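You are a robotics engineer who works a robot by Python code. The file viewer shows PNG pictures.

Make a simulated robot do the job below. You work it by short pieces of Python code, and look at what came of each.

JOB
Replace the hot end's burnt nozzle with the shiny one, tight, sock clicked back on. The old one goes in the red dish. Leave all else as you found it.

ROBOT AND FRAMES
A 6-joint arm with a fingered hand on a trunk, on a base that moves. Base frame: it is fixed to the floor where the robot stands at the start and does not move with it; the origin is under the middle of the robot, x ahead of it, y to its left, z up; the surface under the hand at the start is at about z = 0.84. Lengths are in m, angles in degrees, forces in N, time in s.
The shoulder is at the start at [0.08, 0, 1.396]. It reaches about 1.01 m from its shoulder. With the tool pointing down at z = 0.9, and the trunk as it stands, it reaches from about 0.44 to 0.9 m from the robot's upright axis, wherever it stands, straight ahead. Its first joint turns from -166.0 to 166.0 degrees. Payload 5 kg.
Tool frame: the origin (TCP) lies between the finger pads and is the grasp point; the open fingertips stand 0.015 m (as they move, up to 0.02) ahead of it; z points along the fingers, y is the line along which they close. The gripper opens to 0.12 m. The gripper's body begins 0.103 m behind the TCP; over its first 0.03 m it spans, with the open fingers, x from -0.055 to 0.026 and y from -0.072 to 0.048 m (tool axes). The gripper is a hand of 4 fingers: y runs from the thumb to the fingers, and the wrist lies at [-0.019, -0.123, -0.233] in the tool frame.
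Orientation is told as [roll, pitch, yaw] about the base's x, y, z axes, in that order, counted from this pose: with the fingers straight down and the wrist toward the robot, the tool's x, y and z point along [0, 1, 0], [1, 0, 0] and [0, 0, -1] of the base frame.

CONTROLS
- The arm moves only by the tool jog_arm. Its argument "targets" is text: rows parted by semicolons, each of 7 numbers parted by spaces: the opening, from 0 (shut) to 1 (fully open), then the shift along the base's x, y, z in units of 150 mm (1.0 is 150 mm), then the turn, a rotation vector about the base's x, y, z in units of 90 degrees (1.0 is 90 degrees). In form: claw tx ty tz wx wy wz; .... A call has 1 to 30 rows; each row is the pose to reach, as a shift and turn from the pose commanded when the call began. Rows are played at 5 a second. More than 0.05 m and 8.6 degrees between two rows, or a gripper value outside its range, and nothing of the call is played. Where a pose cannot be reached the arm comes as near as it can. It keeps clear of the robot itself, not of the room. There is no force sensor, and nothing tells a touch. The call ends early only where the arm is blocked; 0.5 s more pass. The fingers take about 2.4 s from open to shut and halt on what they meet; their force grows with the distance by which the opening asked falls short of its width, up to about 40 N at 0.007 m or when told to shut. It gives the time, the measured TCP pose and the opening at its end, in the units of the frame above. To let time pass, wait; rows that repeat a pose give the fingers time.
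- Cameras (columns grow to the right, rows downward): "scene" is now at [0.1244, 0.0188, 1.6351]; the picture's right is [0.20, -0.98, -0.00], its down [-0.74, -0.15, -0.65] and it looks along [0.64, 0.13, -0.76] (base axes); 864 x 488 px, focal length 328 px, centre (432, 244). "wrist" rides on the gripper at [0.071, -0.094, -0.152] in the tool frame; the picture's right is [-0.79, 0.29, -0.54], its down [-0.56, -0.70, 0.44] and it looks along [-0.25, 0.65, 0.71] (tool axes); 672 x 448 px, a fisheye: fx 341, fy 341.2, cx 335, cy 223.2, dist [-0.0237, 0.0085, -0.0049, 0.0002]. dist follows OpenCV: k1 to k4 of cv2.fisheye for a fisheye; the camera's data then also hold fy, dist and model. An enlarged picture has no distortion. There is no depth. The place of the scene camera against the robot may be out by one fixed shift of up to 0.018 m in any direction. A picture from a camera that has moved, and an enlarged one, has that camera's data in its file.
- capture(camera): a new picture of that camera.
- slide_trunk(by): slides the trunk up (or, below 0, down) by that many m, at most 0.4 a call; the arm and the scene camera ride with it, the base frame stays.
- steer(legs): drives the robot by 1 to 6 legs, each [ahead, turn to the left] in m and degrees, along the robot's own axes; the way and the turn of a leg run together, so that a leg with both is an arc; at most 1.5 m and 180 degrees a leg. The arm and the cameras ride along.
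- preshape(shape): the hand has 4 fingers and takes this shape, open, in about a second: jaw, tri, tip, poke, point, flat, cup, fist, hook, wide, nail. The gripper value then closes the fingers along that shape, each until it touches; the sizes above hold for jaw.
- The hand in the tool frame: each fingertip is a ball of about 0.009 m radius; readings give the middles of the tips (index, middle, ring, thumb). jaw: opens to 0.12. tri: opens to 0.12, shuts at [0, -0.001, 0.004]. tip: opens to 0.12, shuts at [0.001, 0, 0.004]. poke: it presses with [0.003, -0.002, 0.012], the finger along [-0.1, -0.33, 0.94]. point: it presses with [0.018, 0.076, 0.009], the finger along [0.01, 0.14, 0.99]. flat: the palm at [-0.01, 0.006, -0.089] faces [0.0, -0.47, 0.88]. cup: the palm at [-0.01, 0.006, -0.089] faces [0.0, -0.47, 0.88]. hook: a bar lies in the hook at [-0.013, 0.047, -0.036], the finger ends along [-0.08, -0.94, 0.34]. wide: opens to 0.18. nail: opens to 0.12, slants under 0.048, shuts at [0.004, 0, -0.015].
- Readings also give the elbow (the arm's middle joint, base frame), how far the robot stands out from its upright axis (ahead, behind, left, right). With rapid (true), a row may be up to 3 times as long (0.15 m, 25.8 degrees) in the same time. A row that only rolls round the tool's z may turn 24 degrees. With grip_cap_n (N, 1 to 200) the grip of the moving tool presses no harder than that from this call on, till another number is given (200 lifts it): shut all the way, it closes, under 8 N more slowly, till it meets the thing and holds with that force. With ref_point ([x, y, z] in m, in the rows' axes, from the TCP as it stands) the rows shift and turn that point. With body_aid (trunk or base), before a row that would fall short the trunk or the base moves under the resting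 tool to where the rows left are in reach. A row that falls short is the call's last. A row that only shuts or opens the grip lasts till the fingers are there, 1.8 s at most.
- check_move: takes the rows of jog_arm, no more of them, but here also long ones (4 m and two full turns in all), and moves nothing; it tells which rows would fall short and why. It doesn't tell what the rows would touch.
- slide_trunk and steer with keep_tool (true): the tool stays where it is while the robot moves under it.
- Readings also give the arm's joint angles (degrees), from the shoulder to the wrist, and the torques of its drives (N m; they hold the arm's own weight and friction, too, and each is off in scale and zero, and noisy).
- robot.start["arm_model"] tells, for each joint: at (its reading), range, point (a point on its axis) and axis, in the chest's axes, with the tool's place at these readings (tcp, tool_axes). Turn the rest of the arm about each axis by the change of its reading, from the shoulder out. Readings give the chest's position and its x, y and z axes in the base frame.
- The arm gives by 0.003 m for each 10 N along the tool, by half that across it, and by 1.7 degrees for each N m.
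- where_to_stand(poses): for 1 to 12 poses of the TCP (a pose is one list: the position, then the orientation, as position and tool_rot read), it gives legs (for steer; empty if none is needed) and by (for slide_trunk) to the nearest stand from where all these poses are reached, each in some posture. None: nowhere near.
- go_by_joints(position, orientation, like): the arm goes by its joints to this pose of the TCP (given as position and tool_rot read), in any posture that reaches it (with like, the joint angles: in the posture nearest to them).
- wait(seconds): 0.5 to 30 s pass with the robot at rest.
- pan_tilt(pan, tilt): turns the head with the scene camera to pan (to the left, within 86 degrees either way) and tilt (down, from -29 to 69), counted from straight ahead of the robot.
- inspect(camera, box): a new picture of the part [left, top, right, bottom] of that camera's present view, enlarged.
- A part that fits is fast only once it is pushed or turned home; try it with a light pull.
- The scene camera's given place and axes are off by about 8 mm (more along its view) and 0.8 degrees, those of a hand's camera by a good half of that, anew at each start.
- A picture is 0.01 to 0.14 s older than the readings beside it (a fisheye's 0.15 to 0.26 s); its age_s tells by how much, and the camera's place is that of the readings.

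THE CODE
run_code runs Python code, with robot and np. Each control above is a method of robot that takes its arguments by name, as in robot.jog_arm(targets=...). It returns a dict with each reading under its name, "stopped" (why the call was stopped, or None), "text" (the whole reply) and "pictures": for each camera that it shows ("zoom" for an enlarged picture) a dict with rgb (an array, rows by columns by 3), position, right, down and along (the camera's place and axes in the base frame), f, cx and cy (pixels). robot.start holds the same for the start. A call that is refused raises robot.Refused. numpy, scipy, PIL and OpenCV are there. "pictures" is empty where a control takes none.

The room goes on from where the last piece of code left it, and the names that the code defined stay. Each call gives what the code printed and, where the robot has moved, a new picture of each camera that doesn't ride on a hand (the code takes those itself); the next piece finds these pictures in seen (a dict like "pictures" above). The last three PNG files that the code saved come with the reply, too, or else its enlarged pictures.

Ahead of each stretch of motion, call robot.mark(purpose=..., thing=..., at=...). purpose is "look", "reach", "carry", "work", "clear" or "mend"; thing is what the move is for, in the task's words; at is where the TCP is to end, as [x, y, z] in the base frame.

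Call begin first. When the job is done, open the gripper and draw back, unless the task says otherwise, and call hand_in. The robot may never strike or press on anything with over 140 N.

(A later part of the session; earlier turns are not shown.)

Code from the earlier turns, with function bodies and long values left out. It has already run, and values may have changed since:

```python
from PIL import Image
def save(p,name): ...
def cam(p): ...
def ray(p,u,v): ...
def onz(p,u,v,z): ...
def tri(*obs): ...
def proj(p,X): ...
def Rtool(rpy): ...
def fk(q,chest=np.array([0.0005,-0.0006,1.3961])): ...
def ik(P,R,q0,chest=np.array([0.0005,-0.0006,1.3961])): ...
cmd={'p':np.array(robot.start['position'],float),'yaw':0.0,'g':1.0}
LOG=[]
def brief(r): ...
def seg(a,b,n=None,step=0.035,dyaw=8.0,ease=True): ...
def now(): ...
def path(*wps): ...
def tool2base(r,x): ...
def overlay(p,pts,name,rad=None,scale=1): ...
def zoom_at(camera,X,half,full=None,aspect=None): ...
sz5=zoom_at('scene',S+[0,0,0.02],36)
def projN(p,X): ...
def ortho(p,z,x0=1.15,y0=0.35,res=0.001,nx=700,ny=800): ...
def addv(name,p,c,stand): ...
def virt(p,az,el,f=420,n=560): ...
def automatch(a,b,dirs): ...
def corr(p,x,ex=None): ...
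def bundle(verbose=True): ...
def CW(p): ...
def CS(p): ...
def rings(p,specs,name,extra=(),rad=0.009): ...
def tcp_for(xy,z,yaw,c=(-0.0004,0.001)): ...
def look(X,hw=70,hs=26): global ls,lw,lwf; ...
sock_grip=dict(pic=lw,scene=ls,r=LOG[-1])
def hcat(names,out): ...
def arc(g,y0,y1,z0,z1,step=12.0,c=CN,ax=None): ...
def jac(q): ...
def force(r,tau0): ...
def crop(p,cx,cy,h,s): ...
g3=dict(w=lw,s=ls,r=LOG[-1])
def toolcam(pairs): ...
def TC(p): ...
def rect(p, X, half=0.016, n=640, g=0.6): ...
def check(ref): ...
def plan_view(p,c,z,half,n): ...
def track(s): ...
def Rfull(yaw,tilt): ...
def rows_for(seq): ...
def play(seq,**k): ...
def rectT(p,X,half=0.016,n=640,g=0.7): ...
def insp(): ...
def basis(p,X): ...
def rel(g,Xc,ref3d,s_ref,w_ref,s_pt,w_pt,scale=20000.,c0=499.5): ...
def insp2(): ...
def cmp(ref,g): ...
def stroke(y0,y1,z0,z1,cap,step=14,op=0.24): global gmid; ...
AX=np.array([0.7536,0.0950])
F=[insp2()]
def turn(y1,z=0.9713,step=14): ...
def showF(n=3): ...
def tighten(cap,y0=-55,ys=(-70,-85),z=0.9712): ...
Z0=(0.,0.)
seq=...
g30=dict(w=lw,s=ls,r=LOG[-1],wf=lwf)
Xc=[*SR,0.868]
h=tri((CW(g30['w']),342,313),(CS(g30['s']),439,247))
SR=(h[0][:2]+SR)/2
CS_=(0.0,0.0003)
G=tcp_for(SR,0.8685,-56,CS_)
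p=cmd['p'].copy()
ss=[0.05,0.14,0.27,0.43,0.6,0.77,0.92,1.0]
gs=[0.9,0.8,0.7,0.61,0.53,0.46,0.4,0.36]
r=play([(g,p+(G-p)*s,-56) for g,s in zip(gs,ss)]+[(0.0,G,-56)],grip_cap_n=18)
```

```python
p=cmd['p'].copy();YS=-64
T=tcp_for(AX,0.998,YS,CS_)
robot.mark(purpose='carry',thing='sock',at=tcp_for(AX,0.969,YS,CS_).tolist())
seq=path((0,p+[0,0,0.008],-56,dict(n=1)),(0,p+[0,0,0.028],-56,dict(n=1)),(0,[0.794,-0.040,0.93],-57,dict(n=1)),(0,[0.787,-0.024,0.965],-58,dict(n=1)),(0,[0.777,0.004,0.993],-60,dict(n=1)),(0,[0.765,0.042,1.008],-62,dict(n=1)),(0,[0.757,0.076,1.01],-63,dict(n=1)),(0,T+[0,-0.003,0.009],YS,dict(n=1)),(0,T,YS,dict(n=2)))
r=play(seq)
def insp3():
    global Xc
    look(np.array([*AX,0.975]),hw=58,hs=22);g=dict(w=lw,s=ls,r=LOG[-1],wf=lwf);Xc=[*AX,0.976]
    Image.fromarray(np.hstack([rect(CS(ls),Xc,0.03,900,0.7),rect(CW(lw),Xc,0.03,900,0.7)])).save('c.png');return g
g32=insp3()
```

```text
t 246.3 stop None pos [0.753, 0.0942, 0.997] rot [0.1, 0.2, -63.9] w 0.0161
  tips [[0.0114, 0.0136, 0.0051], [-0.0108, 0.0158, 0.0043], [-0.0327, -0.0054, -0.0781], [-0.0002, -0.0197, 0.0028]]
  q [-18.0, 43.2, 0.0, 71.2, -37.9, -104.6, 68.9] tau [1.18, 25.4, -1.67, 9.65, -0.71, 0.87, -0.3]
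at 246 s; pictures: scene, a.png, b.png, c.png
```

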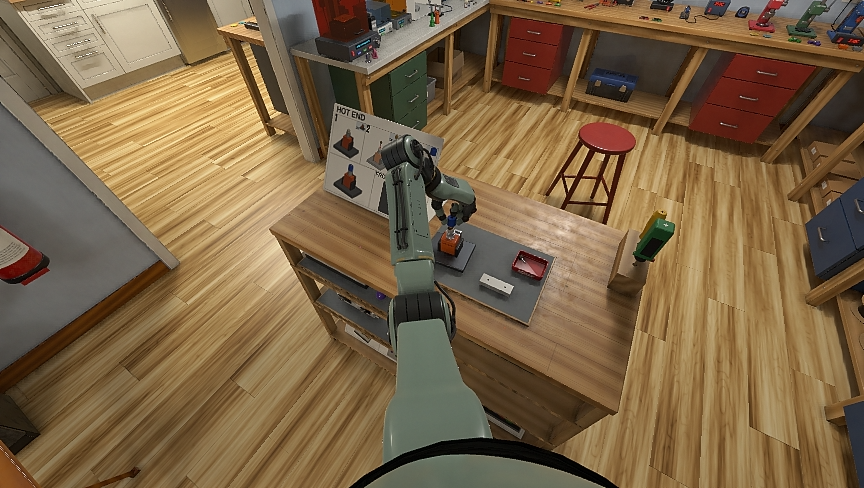

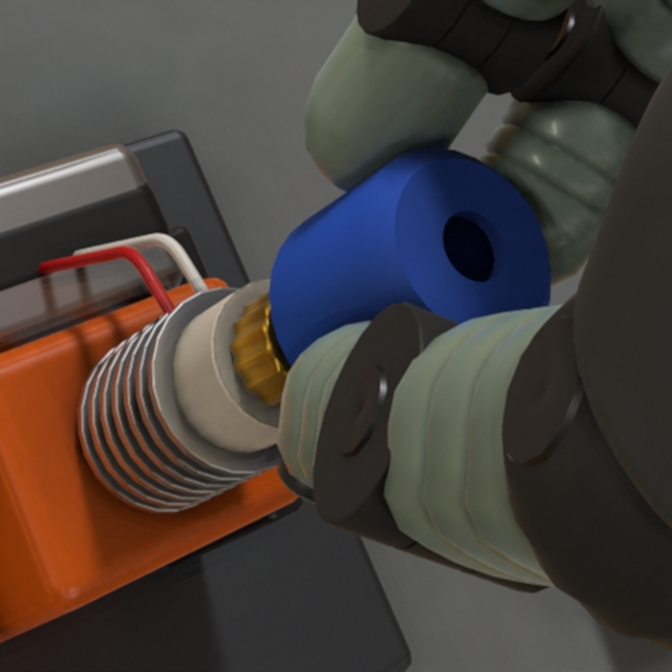

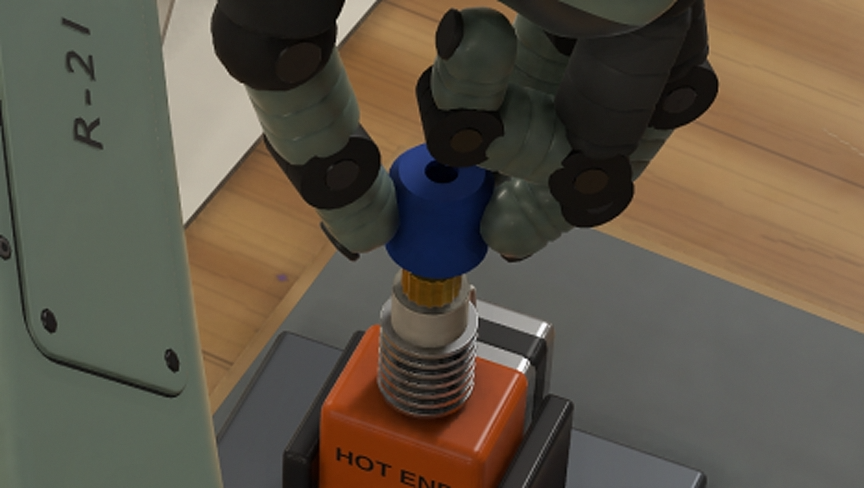

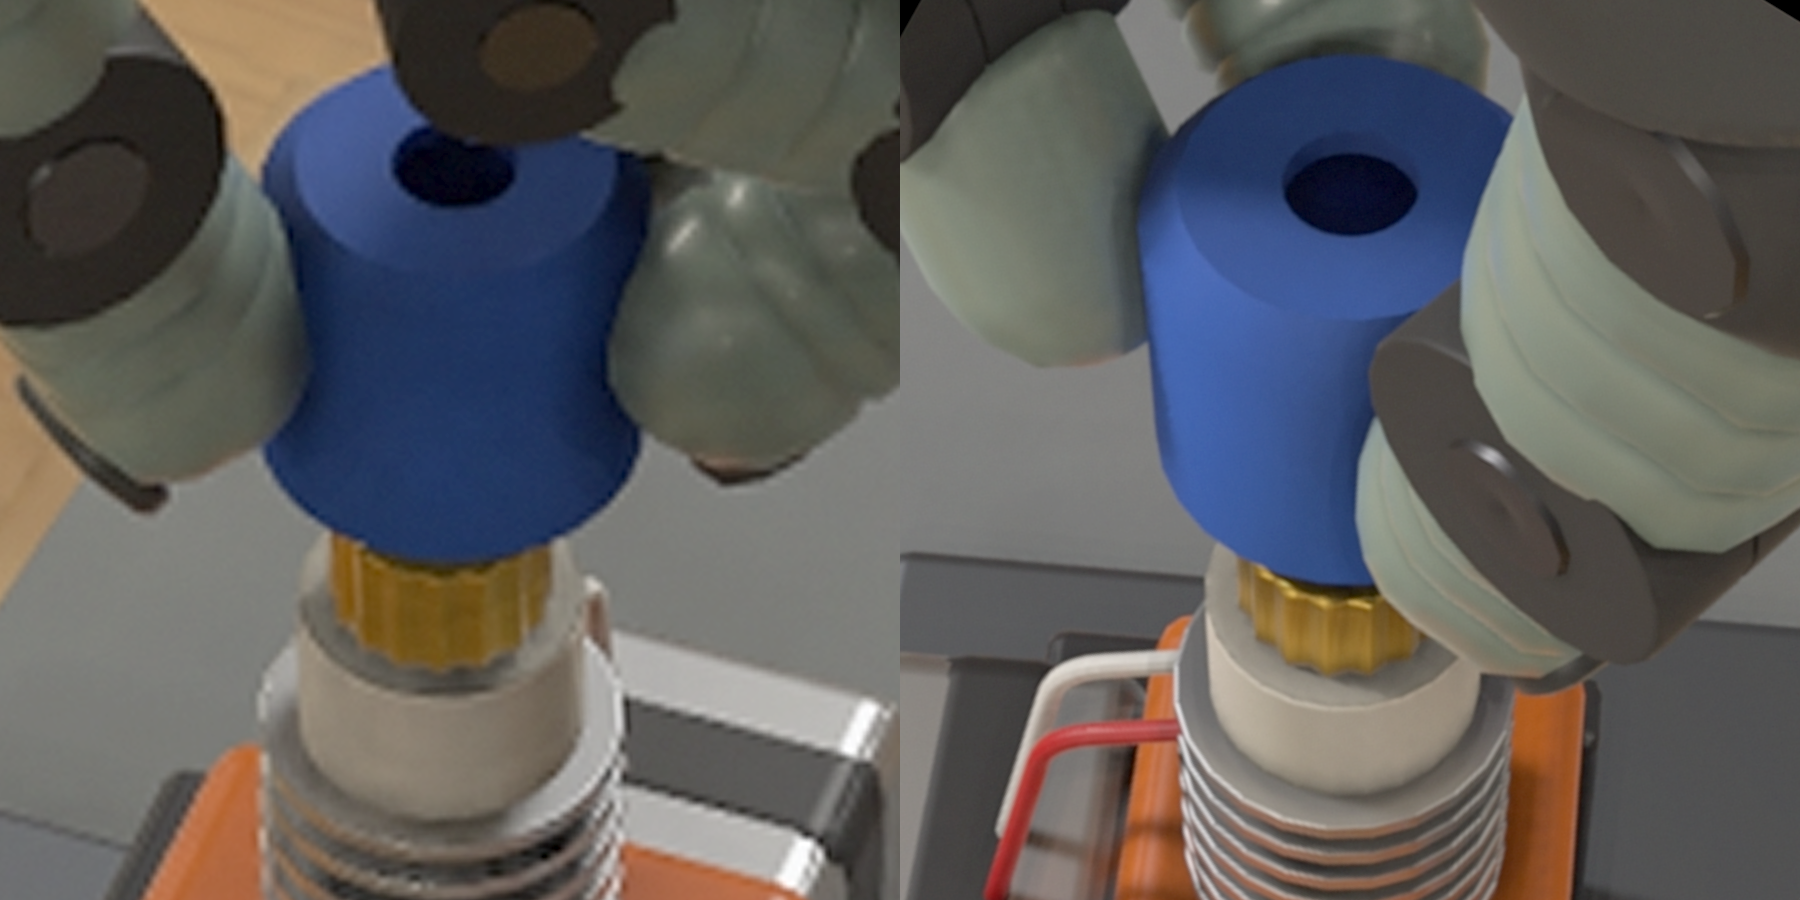

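```python
P=cmd['p']+np.array([0.0005,0.0007,0]);P0=P.copy()
r=play([(0,[P[0],P[1],z],YS) for z in (0.996,0.991,0.986,0.982,0.979,0.976,0.974)])
g33=insp3()
```

```text
t 247.9 stop None pos [0.754, 0.0962, 0.973] rot [0.1, 0.2, -63.9] w 0.0165
  tips [[0.0114, 0.0136, 0.0051], [-0.0114, 0.0149, 0.0038], [-0.0327, -0.0054, -0.0781], [-0.0002, -0.0197, 0.0028]]
  q [-18.1, 42.2, 0.0, 68.8, -37.4, -102.0, 71.0] tau [1.32, 24.95, -1.82, 8.81, -0.76, 0.8, -0.31]
at 248 s; pictures: scene, a.png, b.png, c.png
```

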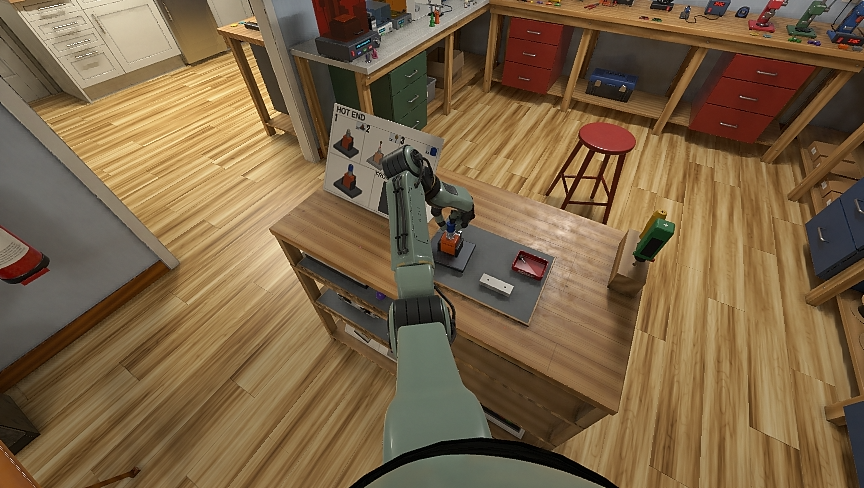

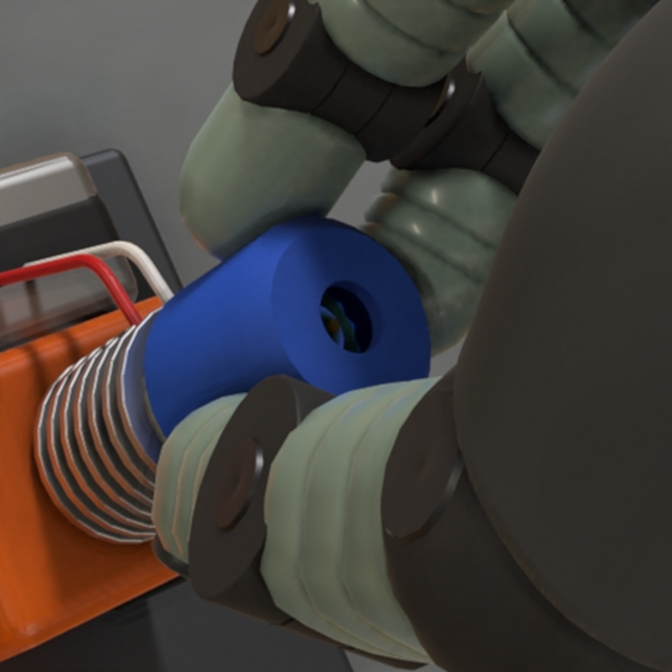

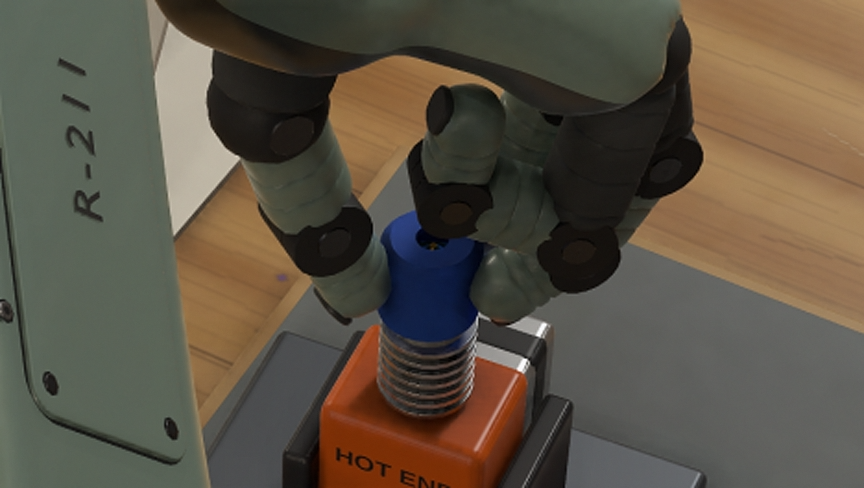

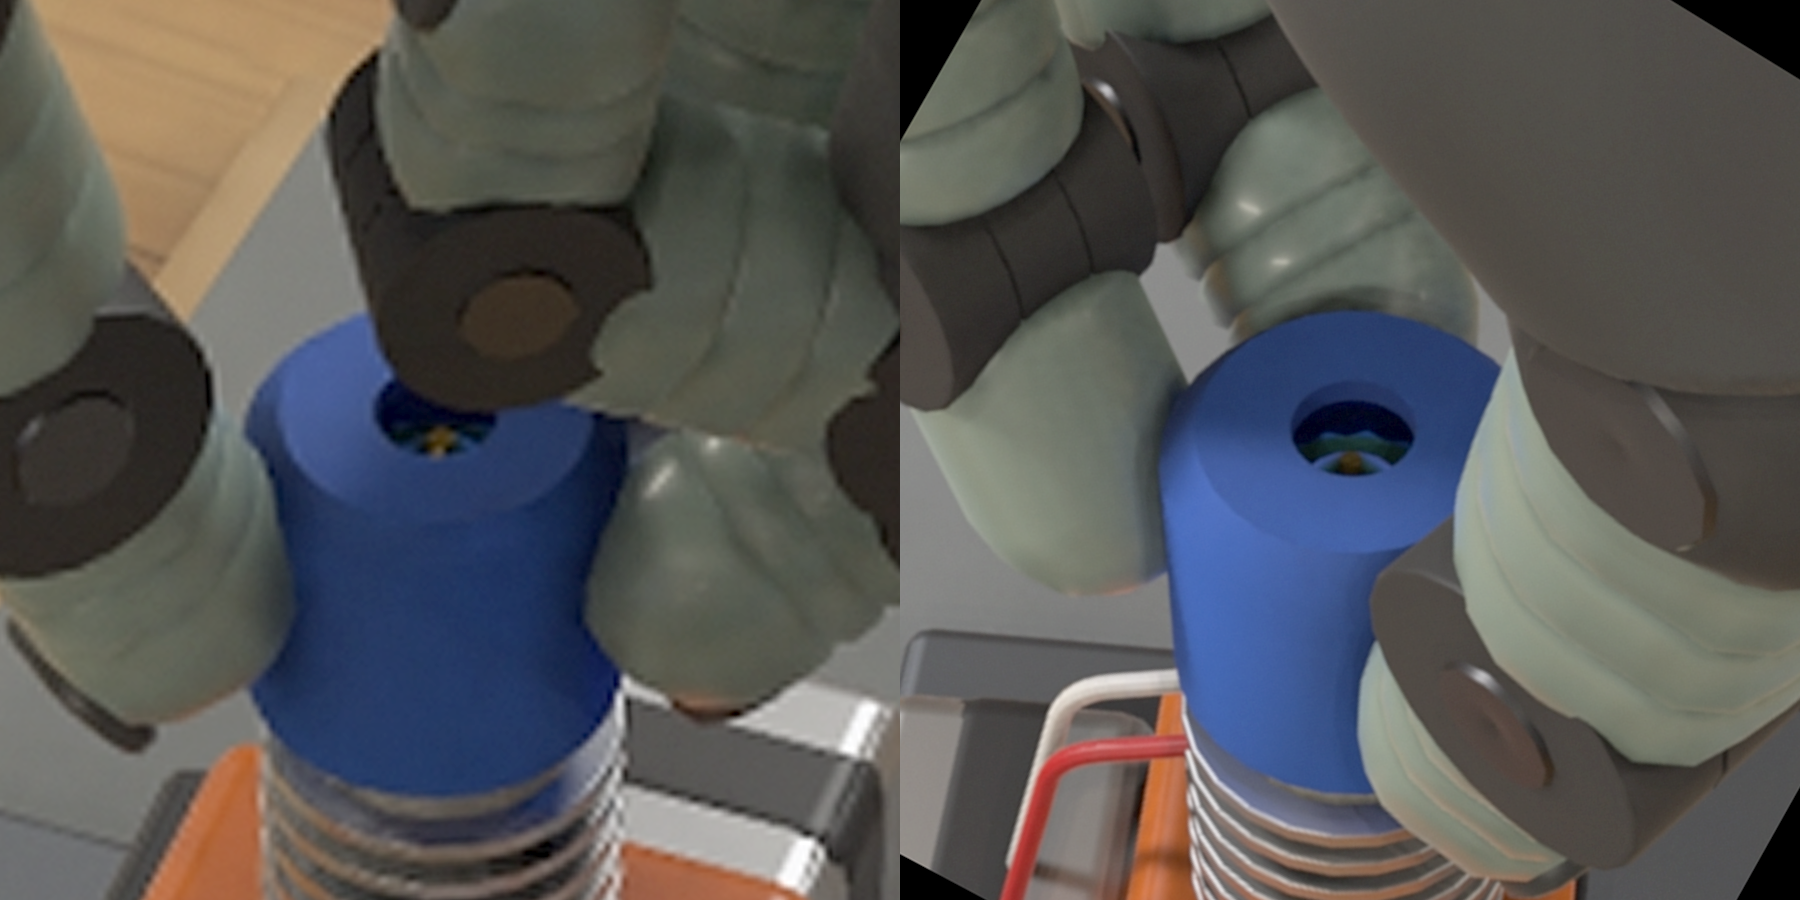

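```python
P=cmd['p']+np.array([0,-0.0003,0])
robot.mark(purpose='work',thing='sock',at=[P[0],P[1],0.963])
r=play([(0,[P[0],P[1],z],YS) for z in (0.9715,0.969,0.967,0.965,0.963)])
print(force(LOG[-1],LOG[-2]['joint torques']))
g34=insp3()
Image.fromarray(np.hstack([rect(CS(sock_grip['scene']),[0.7481,0.0916,0.958],0.025,750,0.7),rect(CS(g34['s']),[*AX,0.958],0.025,750,0.7)])).save('b.png')
```

```text
t 249.1 stop None pos [0.7537, 0.0951, 0.9674] rot [0.4, -0.1, -63.8] w 0.0164
  tips [[0.0117, 0.0148, 0.005], [-0.0105, 0.016, 0.0047], [-0.0327, -0.0054, -0.0781], [-0.0002, -0.0197, 0.0028]]
  q [-18.1, 41.8, 0.0, 68.4, -37.4, -101.1, 71.6] tau [1.02, 19.42, -1.9, 5.74, 0.13, 0.04, -0.46]
[ 1.4356 -0.1763  7.4671]
at 249 s; pictures: scene, a.png, c.png, b.png
```

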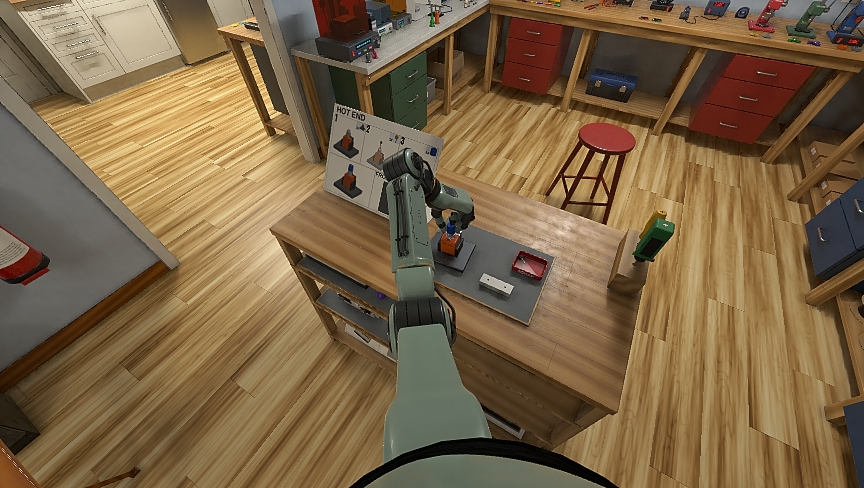

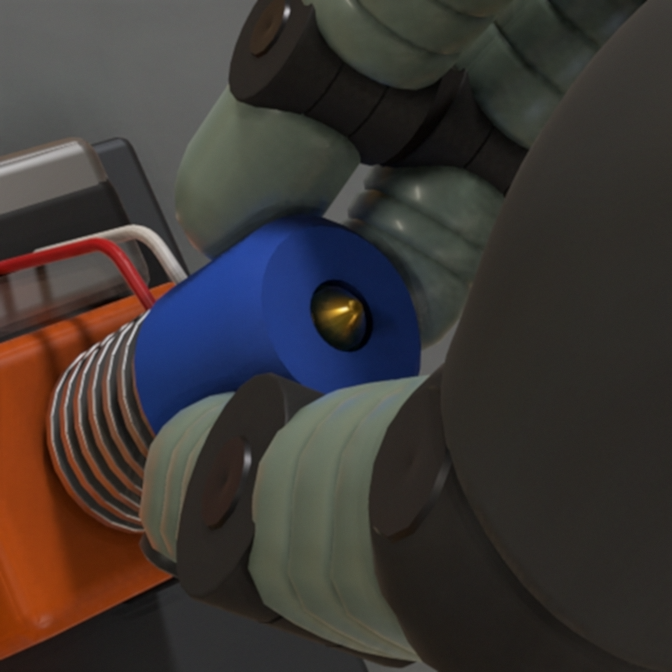

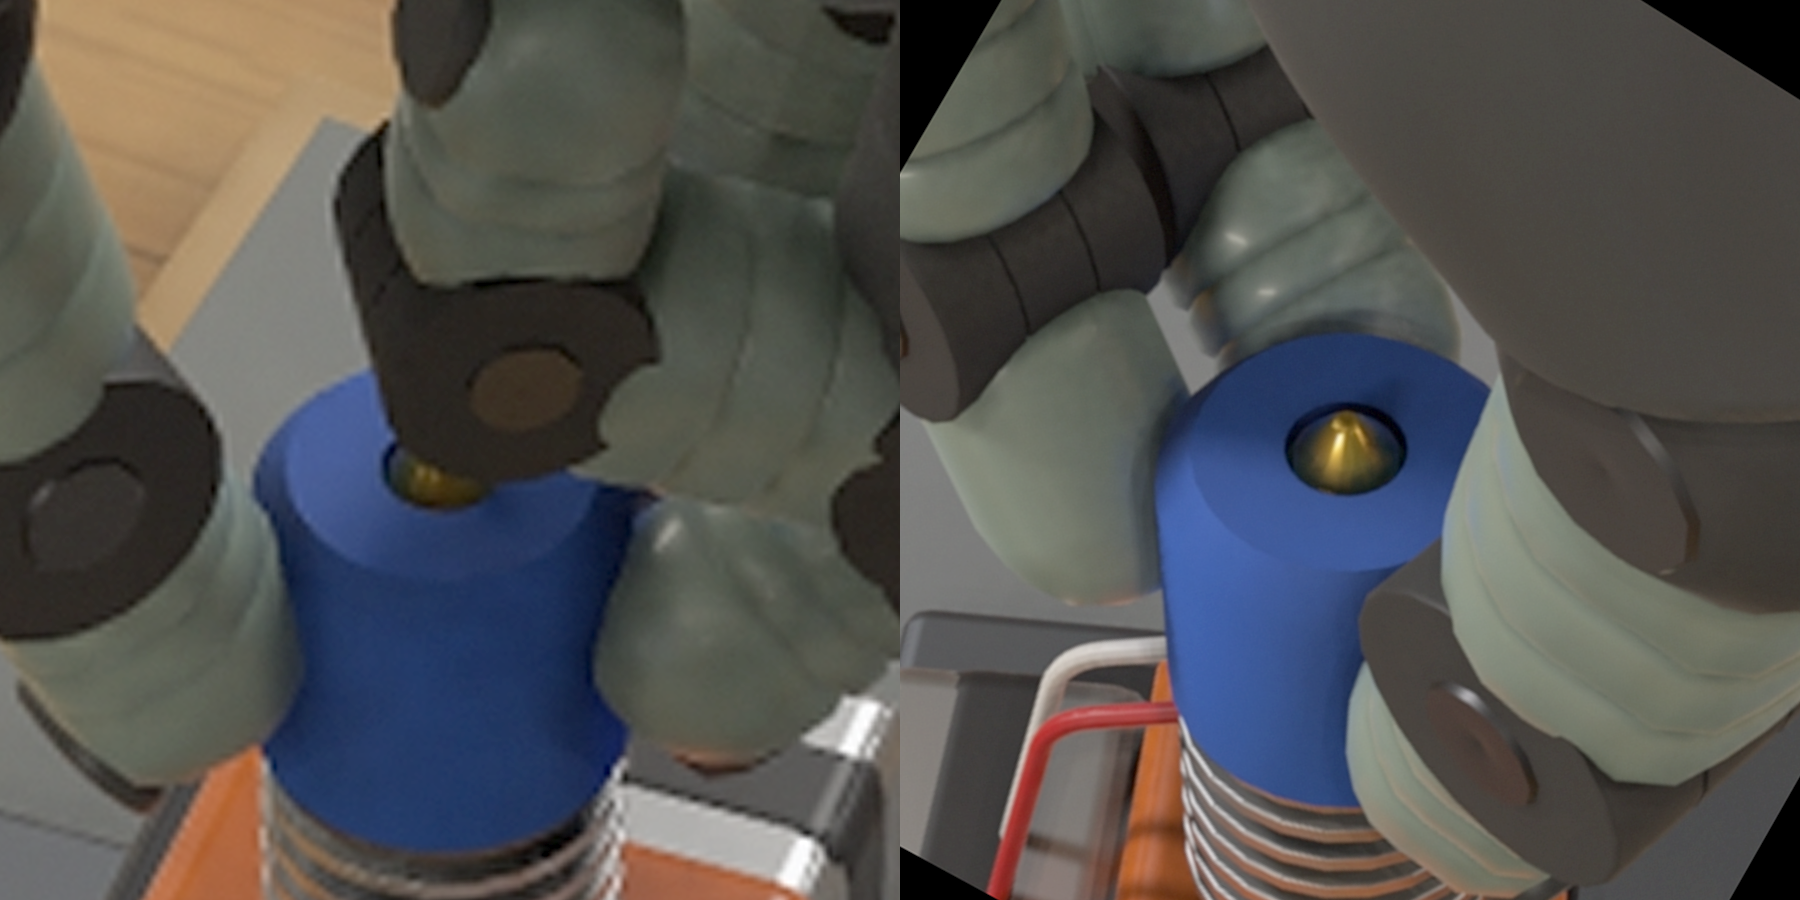

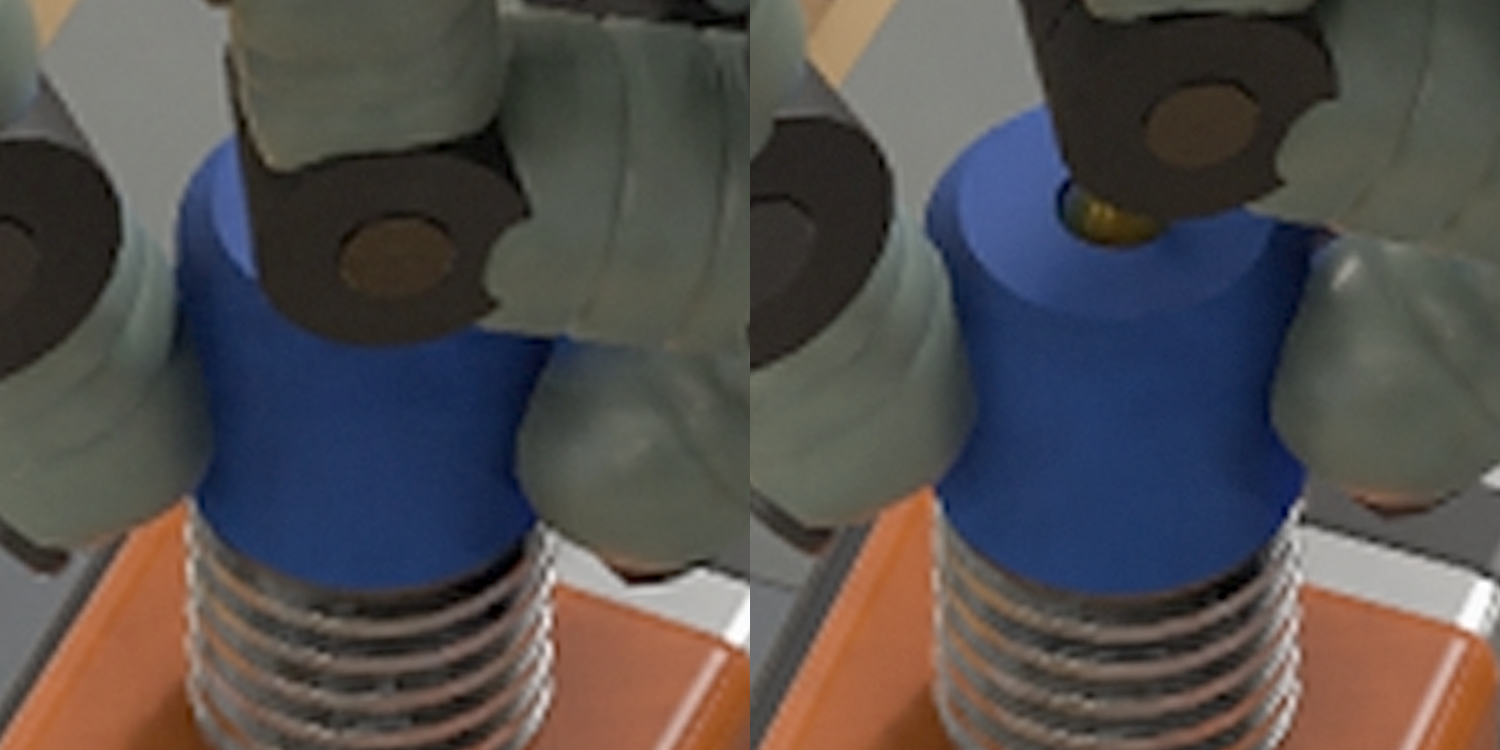

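```python
r=play([(0,[P[0],P[1],z],YS) for z in (0.966,0.969,0.9708)])
print(force(LOG[-1],g33['r']['joint torques']))
g35=insp3()
Image.fromarray(np.hstack([rect(CS(g34['s']),[*AX,0.958],0.025,750,0.7),rect(CS(g35['s']),[*AX,0.958],0.025,750,0.7)])).save('b.png')
```

```text
t 250.0 stop None pos [0.7539, 0.0954, 0.9679] rot [0.1, 0.1, -63.9] w 0.0161
  tips [[0.0117, 0.0148, 0.005], [-0.0105, 0.016, 0.0047], [-0.0327, -0.0054, -0.0781], [-0.0002, -0.0197, 0.0028]]
  q [-18.1, 41.9, 0.0, 68.7, -37.4, -101.6, 71.3] tau [0.12, 24.89, -1.43, 9.52, -0.54, 0.05, -0.44]
[ 3.8508 -1.3156 -2.2544]
at 250 s; pictures: scene, a.png, c.png, b.png
```

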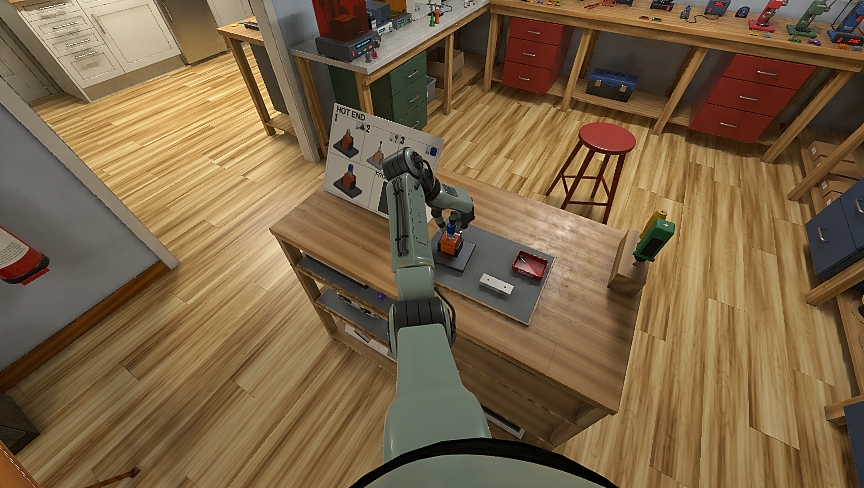

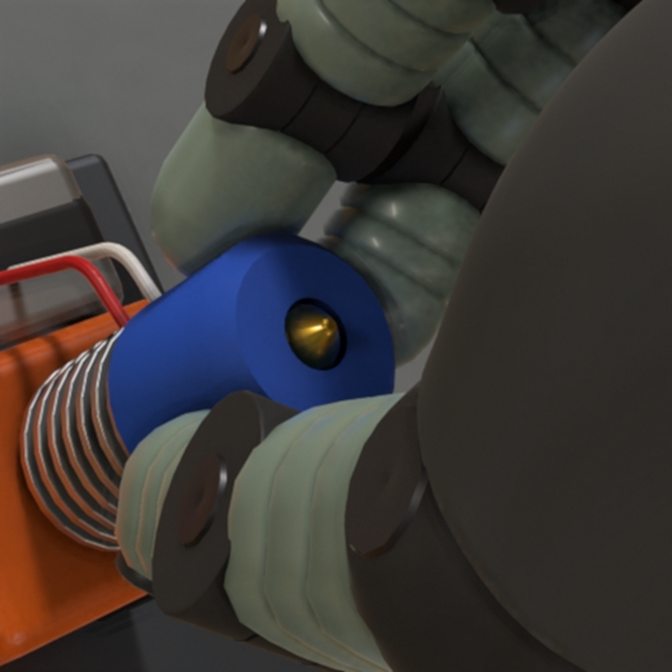

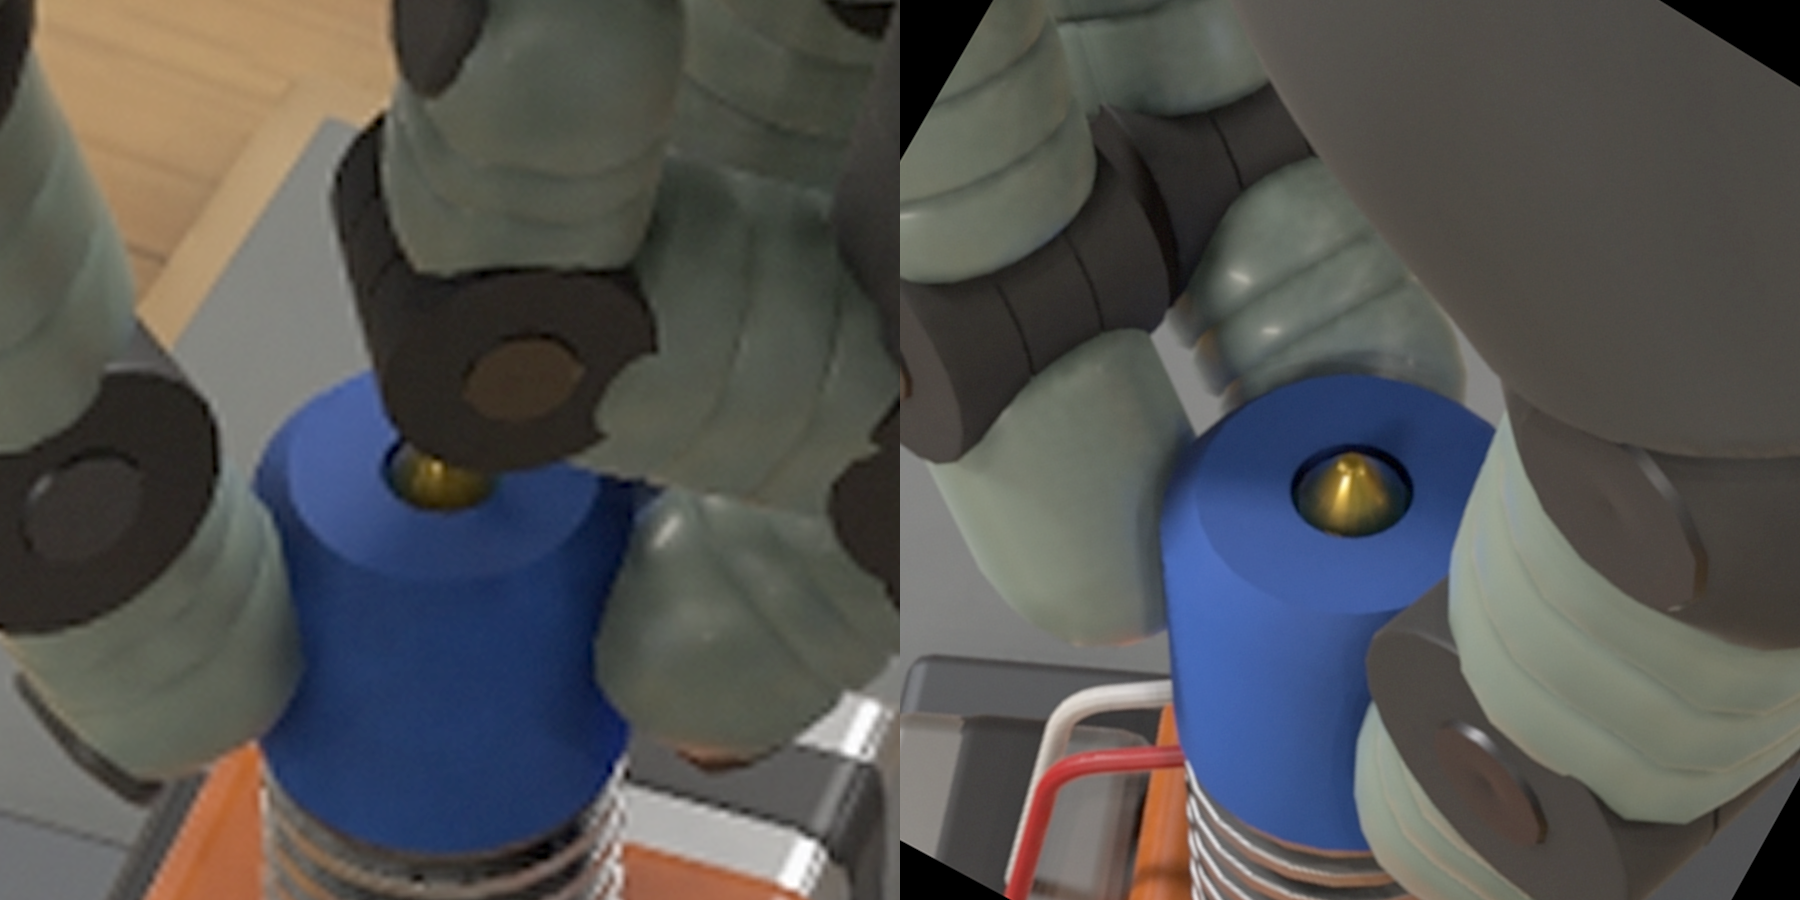

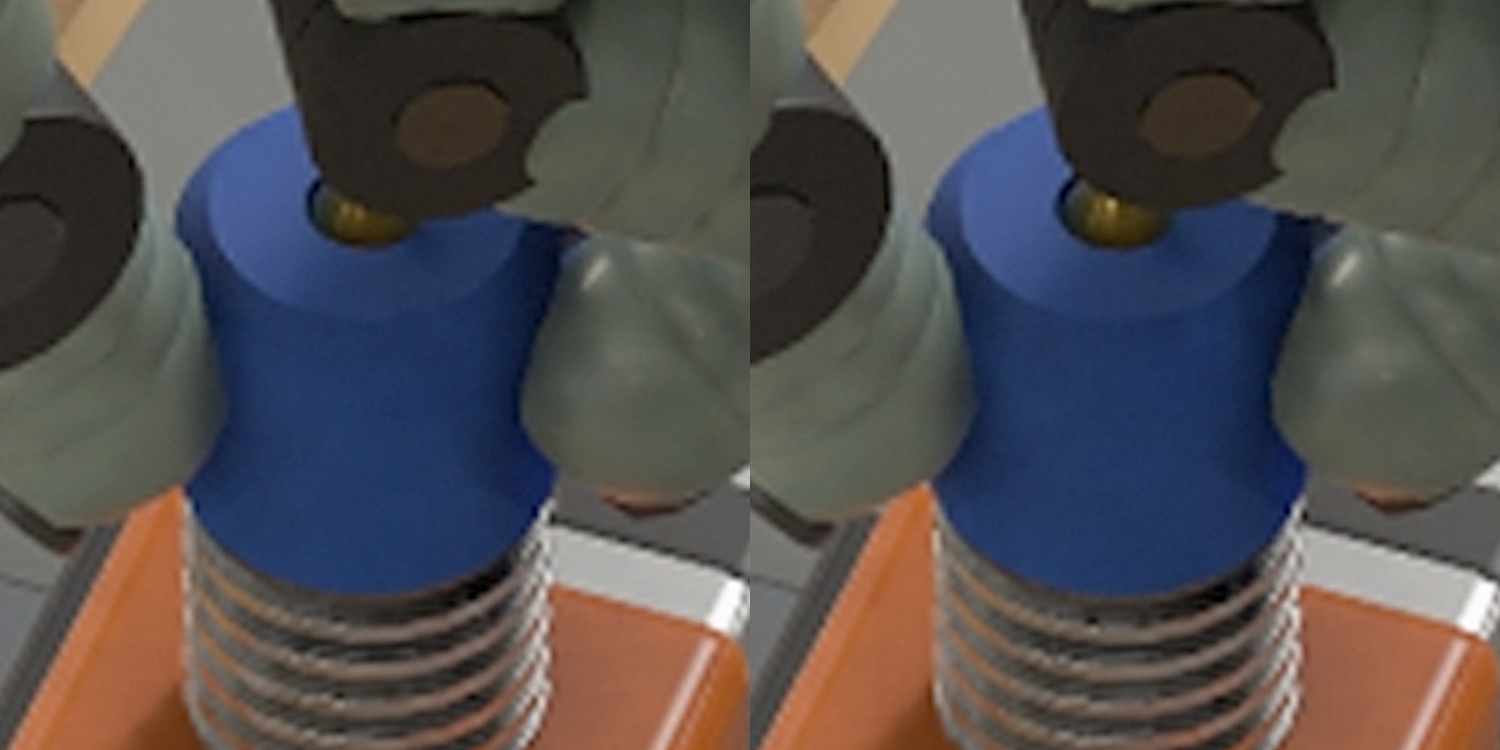

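```python
E=np.array([0.735,0.105,1.075])
robot.mark(purpose='clear',thing='sock',at=E.tolist())
seq=[(0,[P[0],P[1],0.969],YS),(0.38,[P[0],P[1],0.969],YS),(0.42,[P[0],P[1],0.978],YS),(0.5,[P[0],P[1],0.995],YS),(0.6,[0.751,0.096,1.018],-62),(0.72,[0.746,0.099,1.042],-58),(0.86,[0.740,0.102,1.062],-54),(1.0,E,-50)]
print(robot.check_move(targets=rows_for(seq))['text'])
r=play(seq)
zf=robot.inspect(camera='scene',box=[405,205,575,330])['pictures']['zoom'];save(zf,'a.png')
look(np.array([*AX,0.95]),hw=60,hs=22);save(zf,'a.png');save(lw,'b.png')
Image.fromarray(np.hstack([rect(CS(sz5),[0.7481,0.0916,0.958],0.025,750,0.7),rect(CS(ls),[*AX,0.958],0.025,750,0.7)])).save('c.png')
print(track(ls))
```

```text
every row is in reach
fingertips at the last pose, as now bent (base frame): [[0.753, 0.1, 1.07], [0.737, 0.086, 1.071], [0.706, 0.087, 1.153], [0.722, 0.12, 1.072]]
t 253.2 stop None pos [0.7332, 0.1072, 1.074] rot [-0.1, 0.1, -50.0] w 0.0831
  tips [[0.0115, 0.051, 0.0045], [-0.0106, 0.0511, 0.0046], [-0.0326, -0.0081, -0.0646], [0.0, -0.0511, 0.0043]]
  q [-18.5, 42.4, 0.0, 87.1, -36.5, -109.9, 49.6] tau [0.67, 24.73, -1.49, 8.41, -0.59, 1.18, -0.29]
(array([0.7533, 0.0948]), 0.952)
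at 254 s; pictures: scene, a.png, b.png, c.png
```

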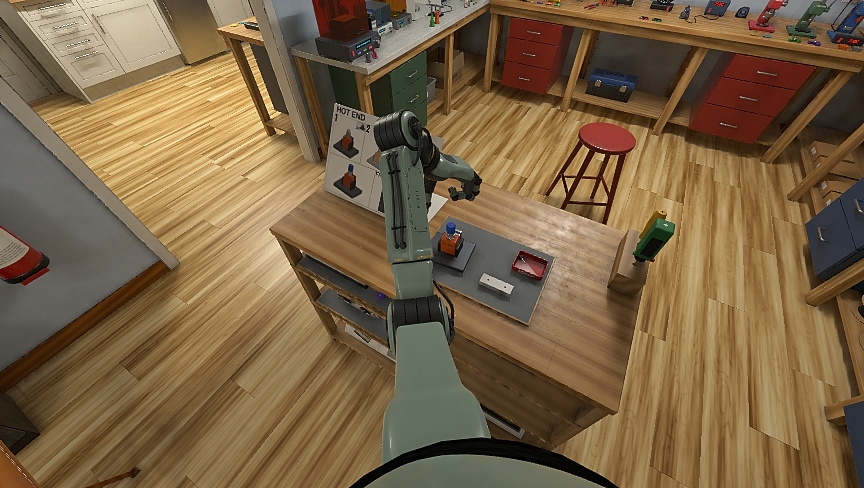

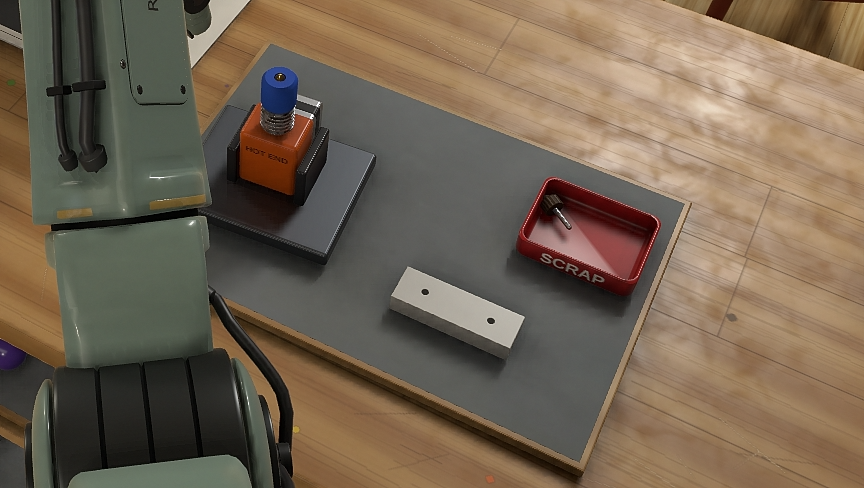

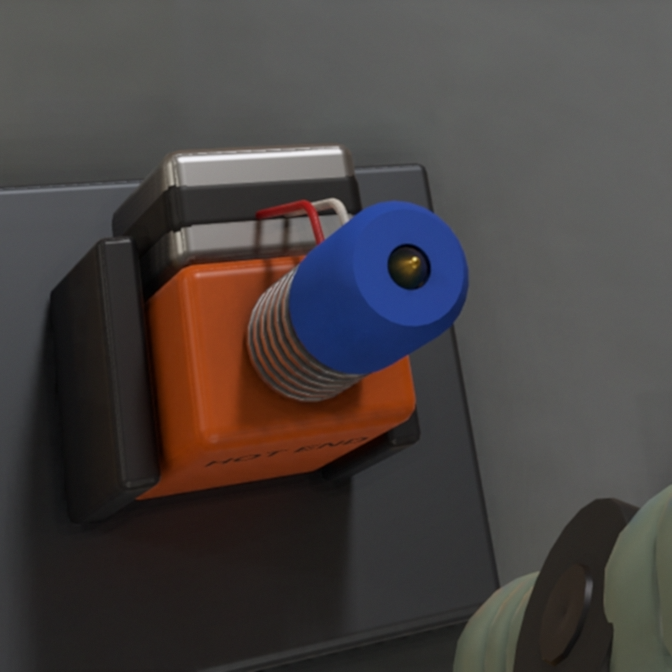

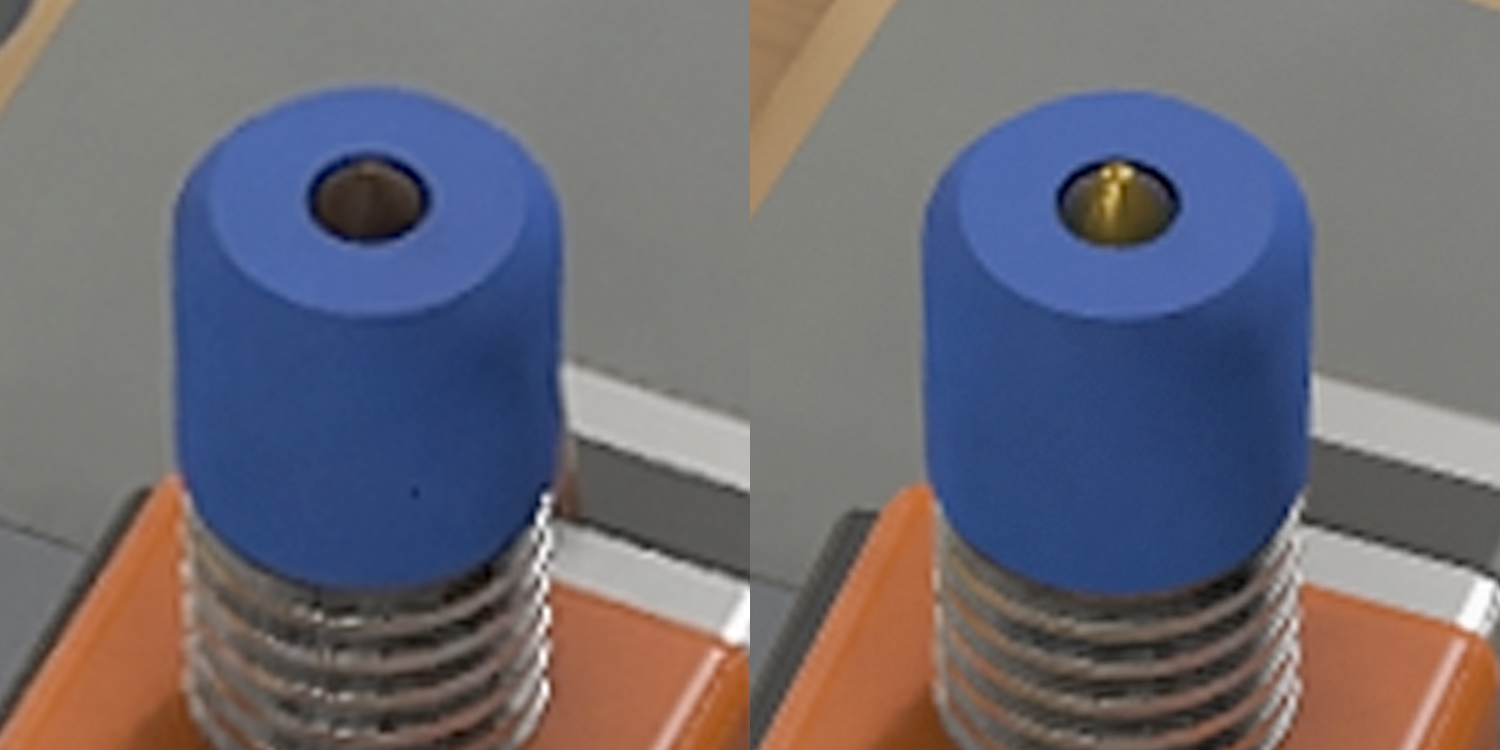

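Request:
hand_in()

```text
Handed in.
```

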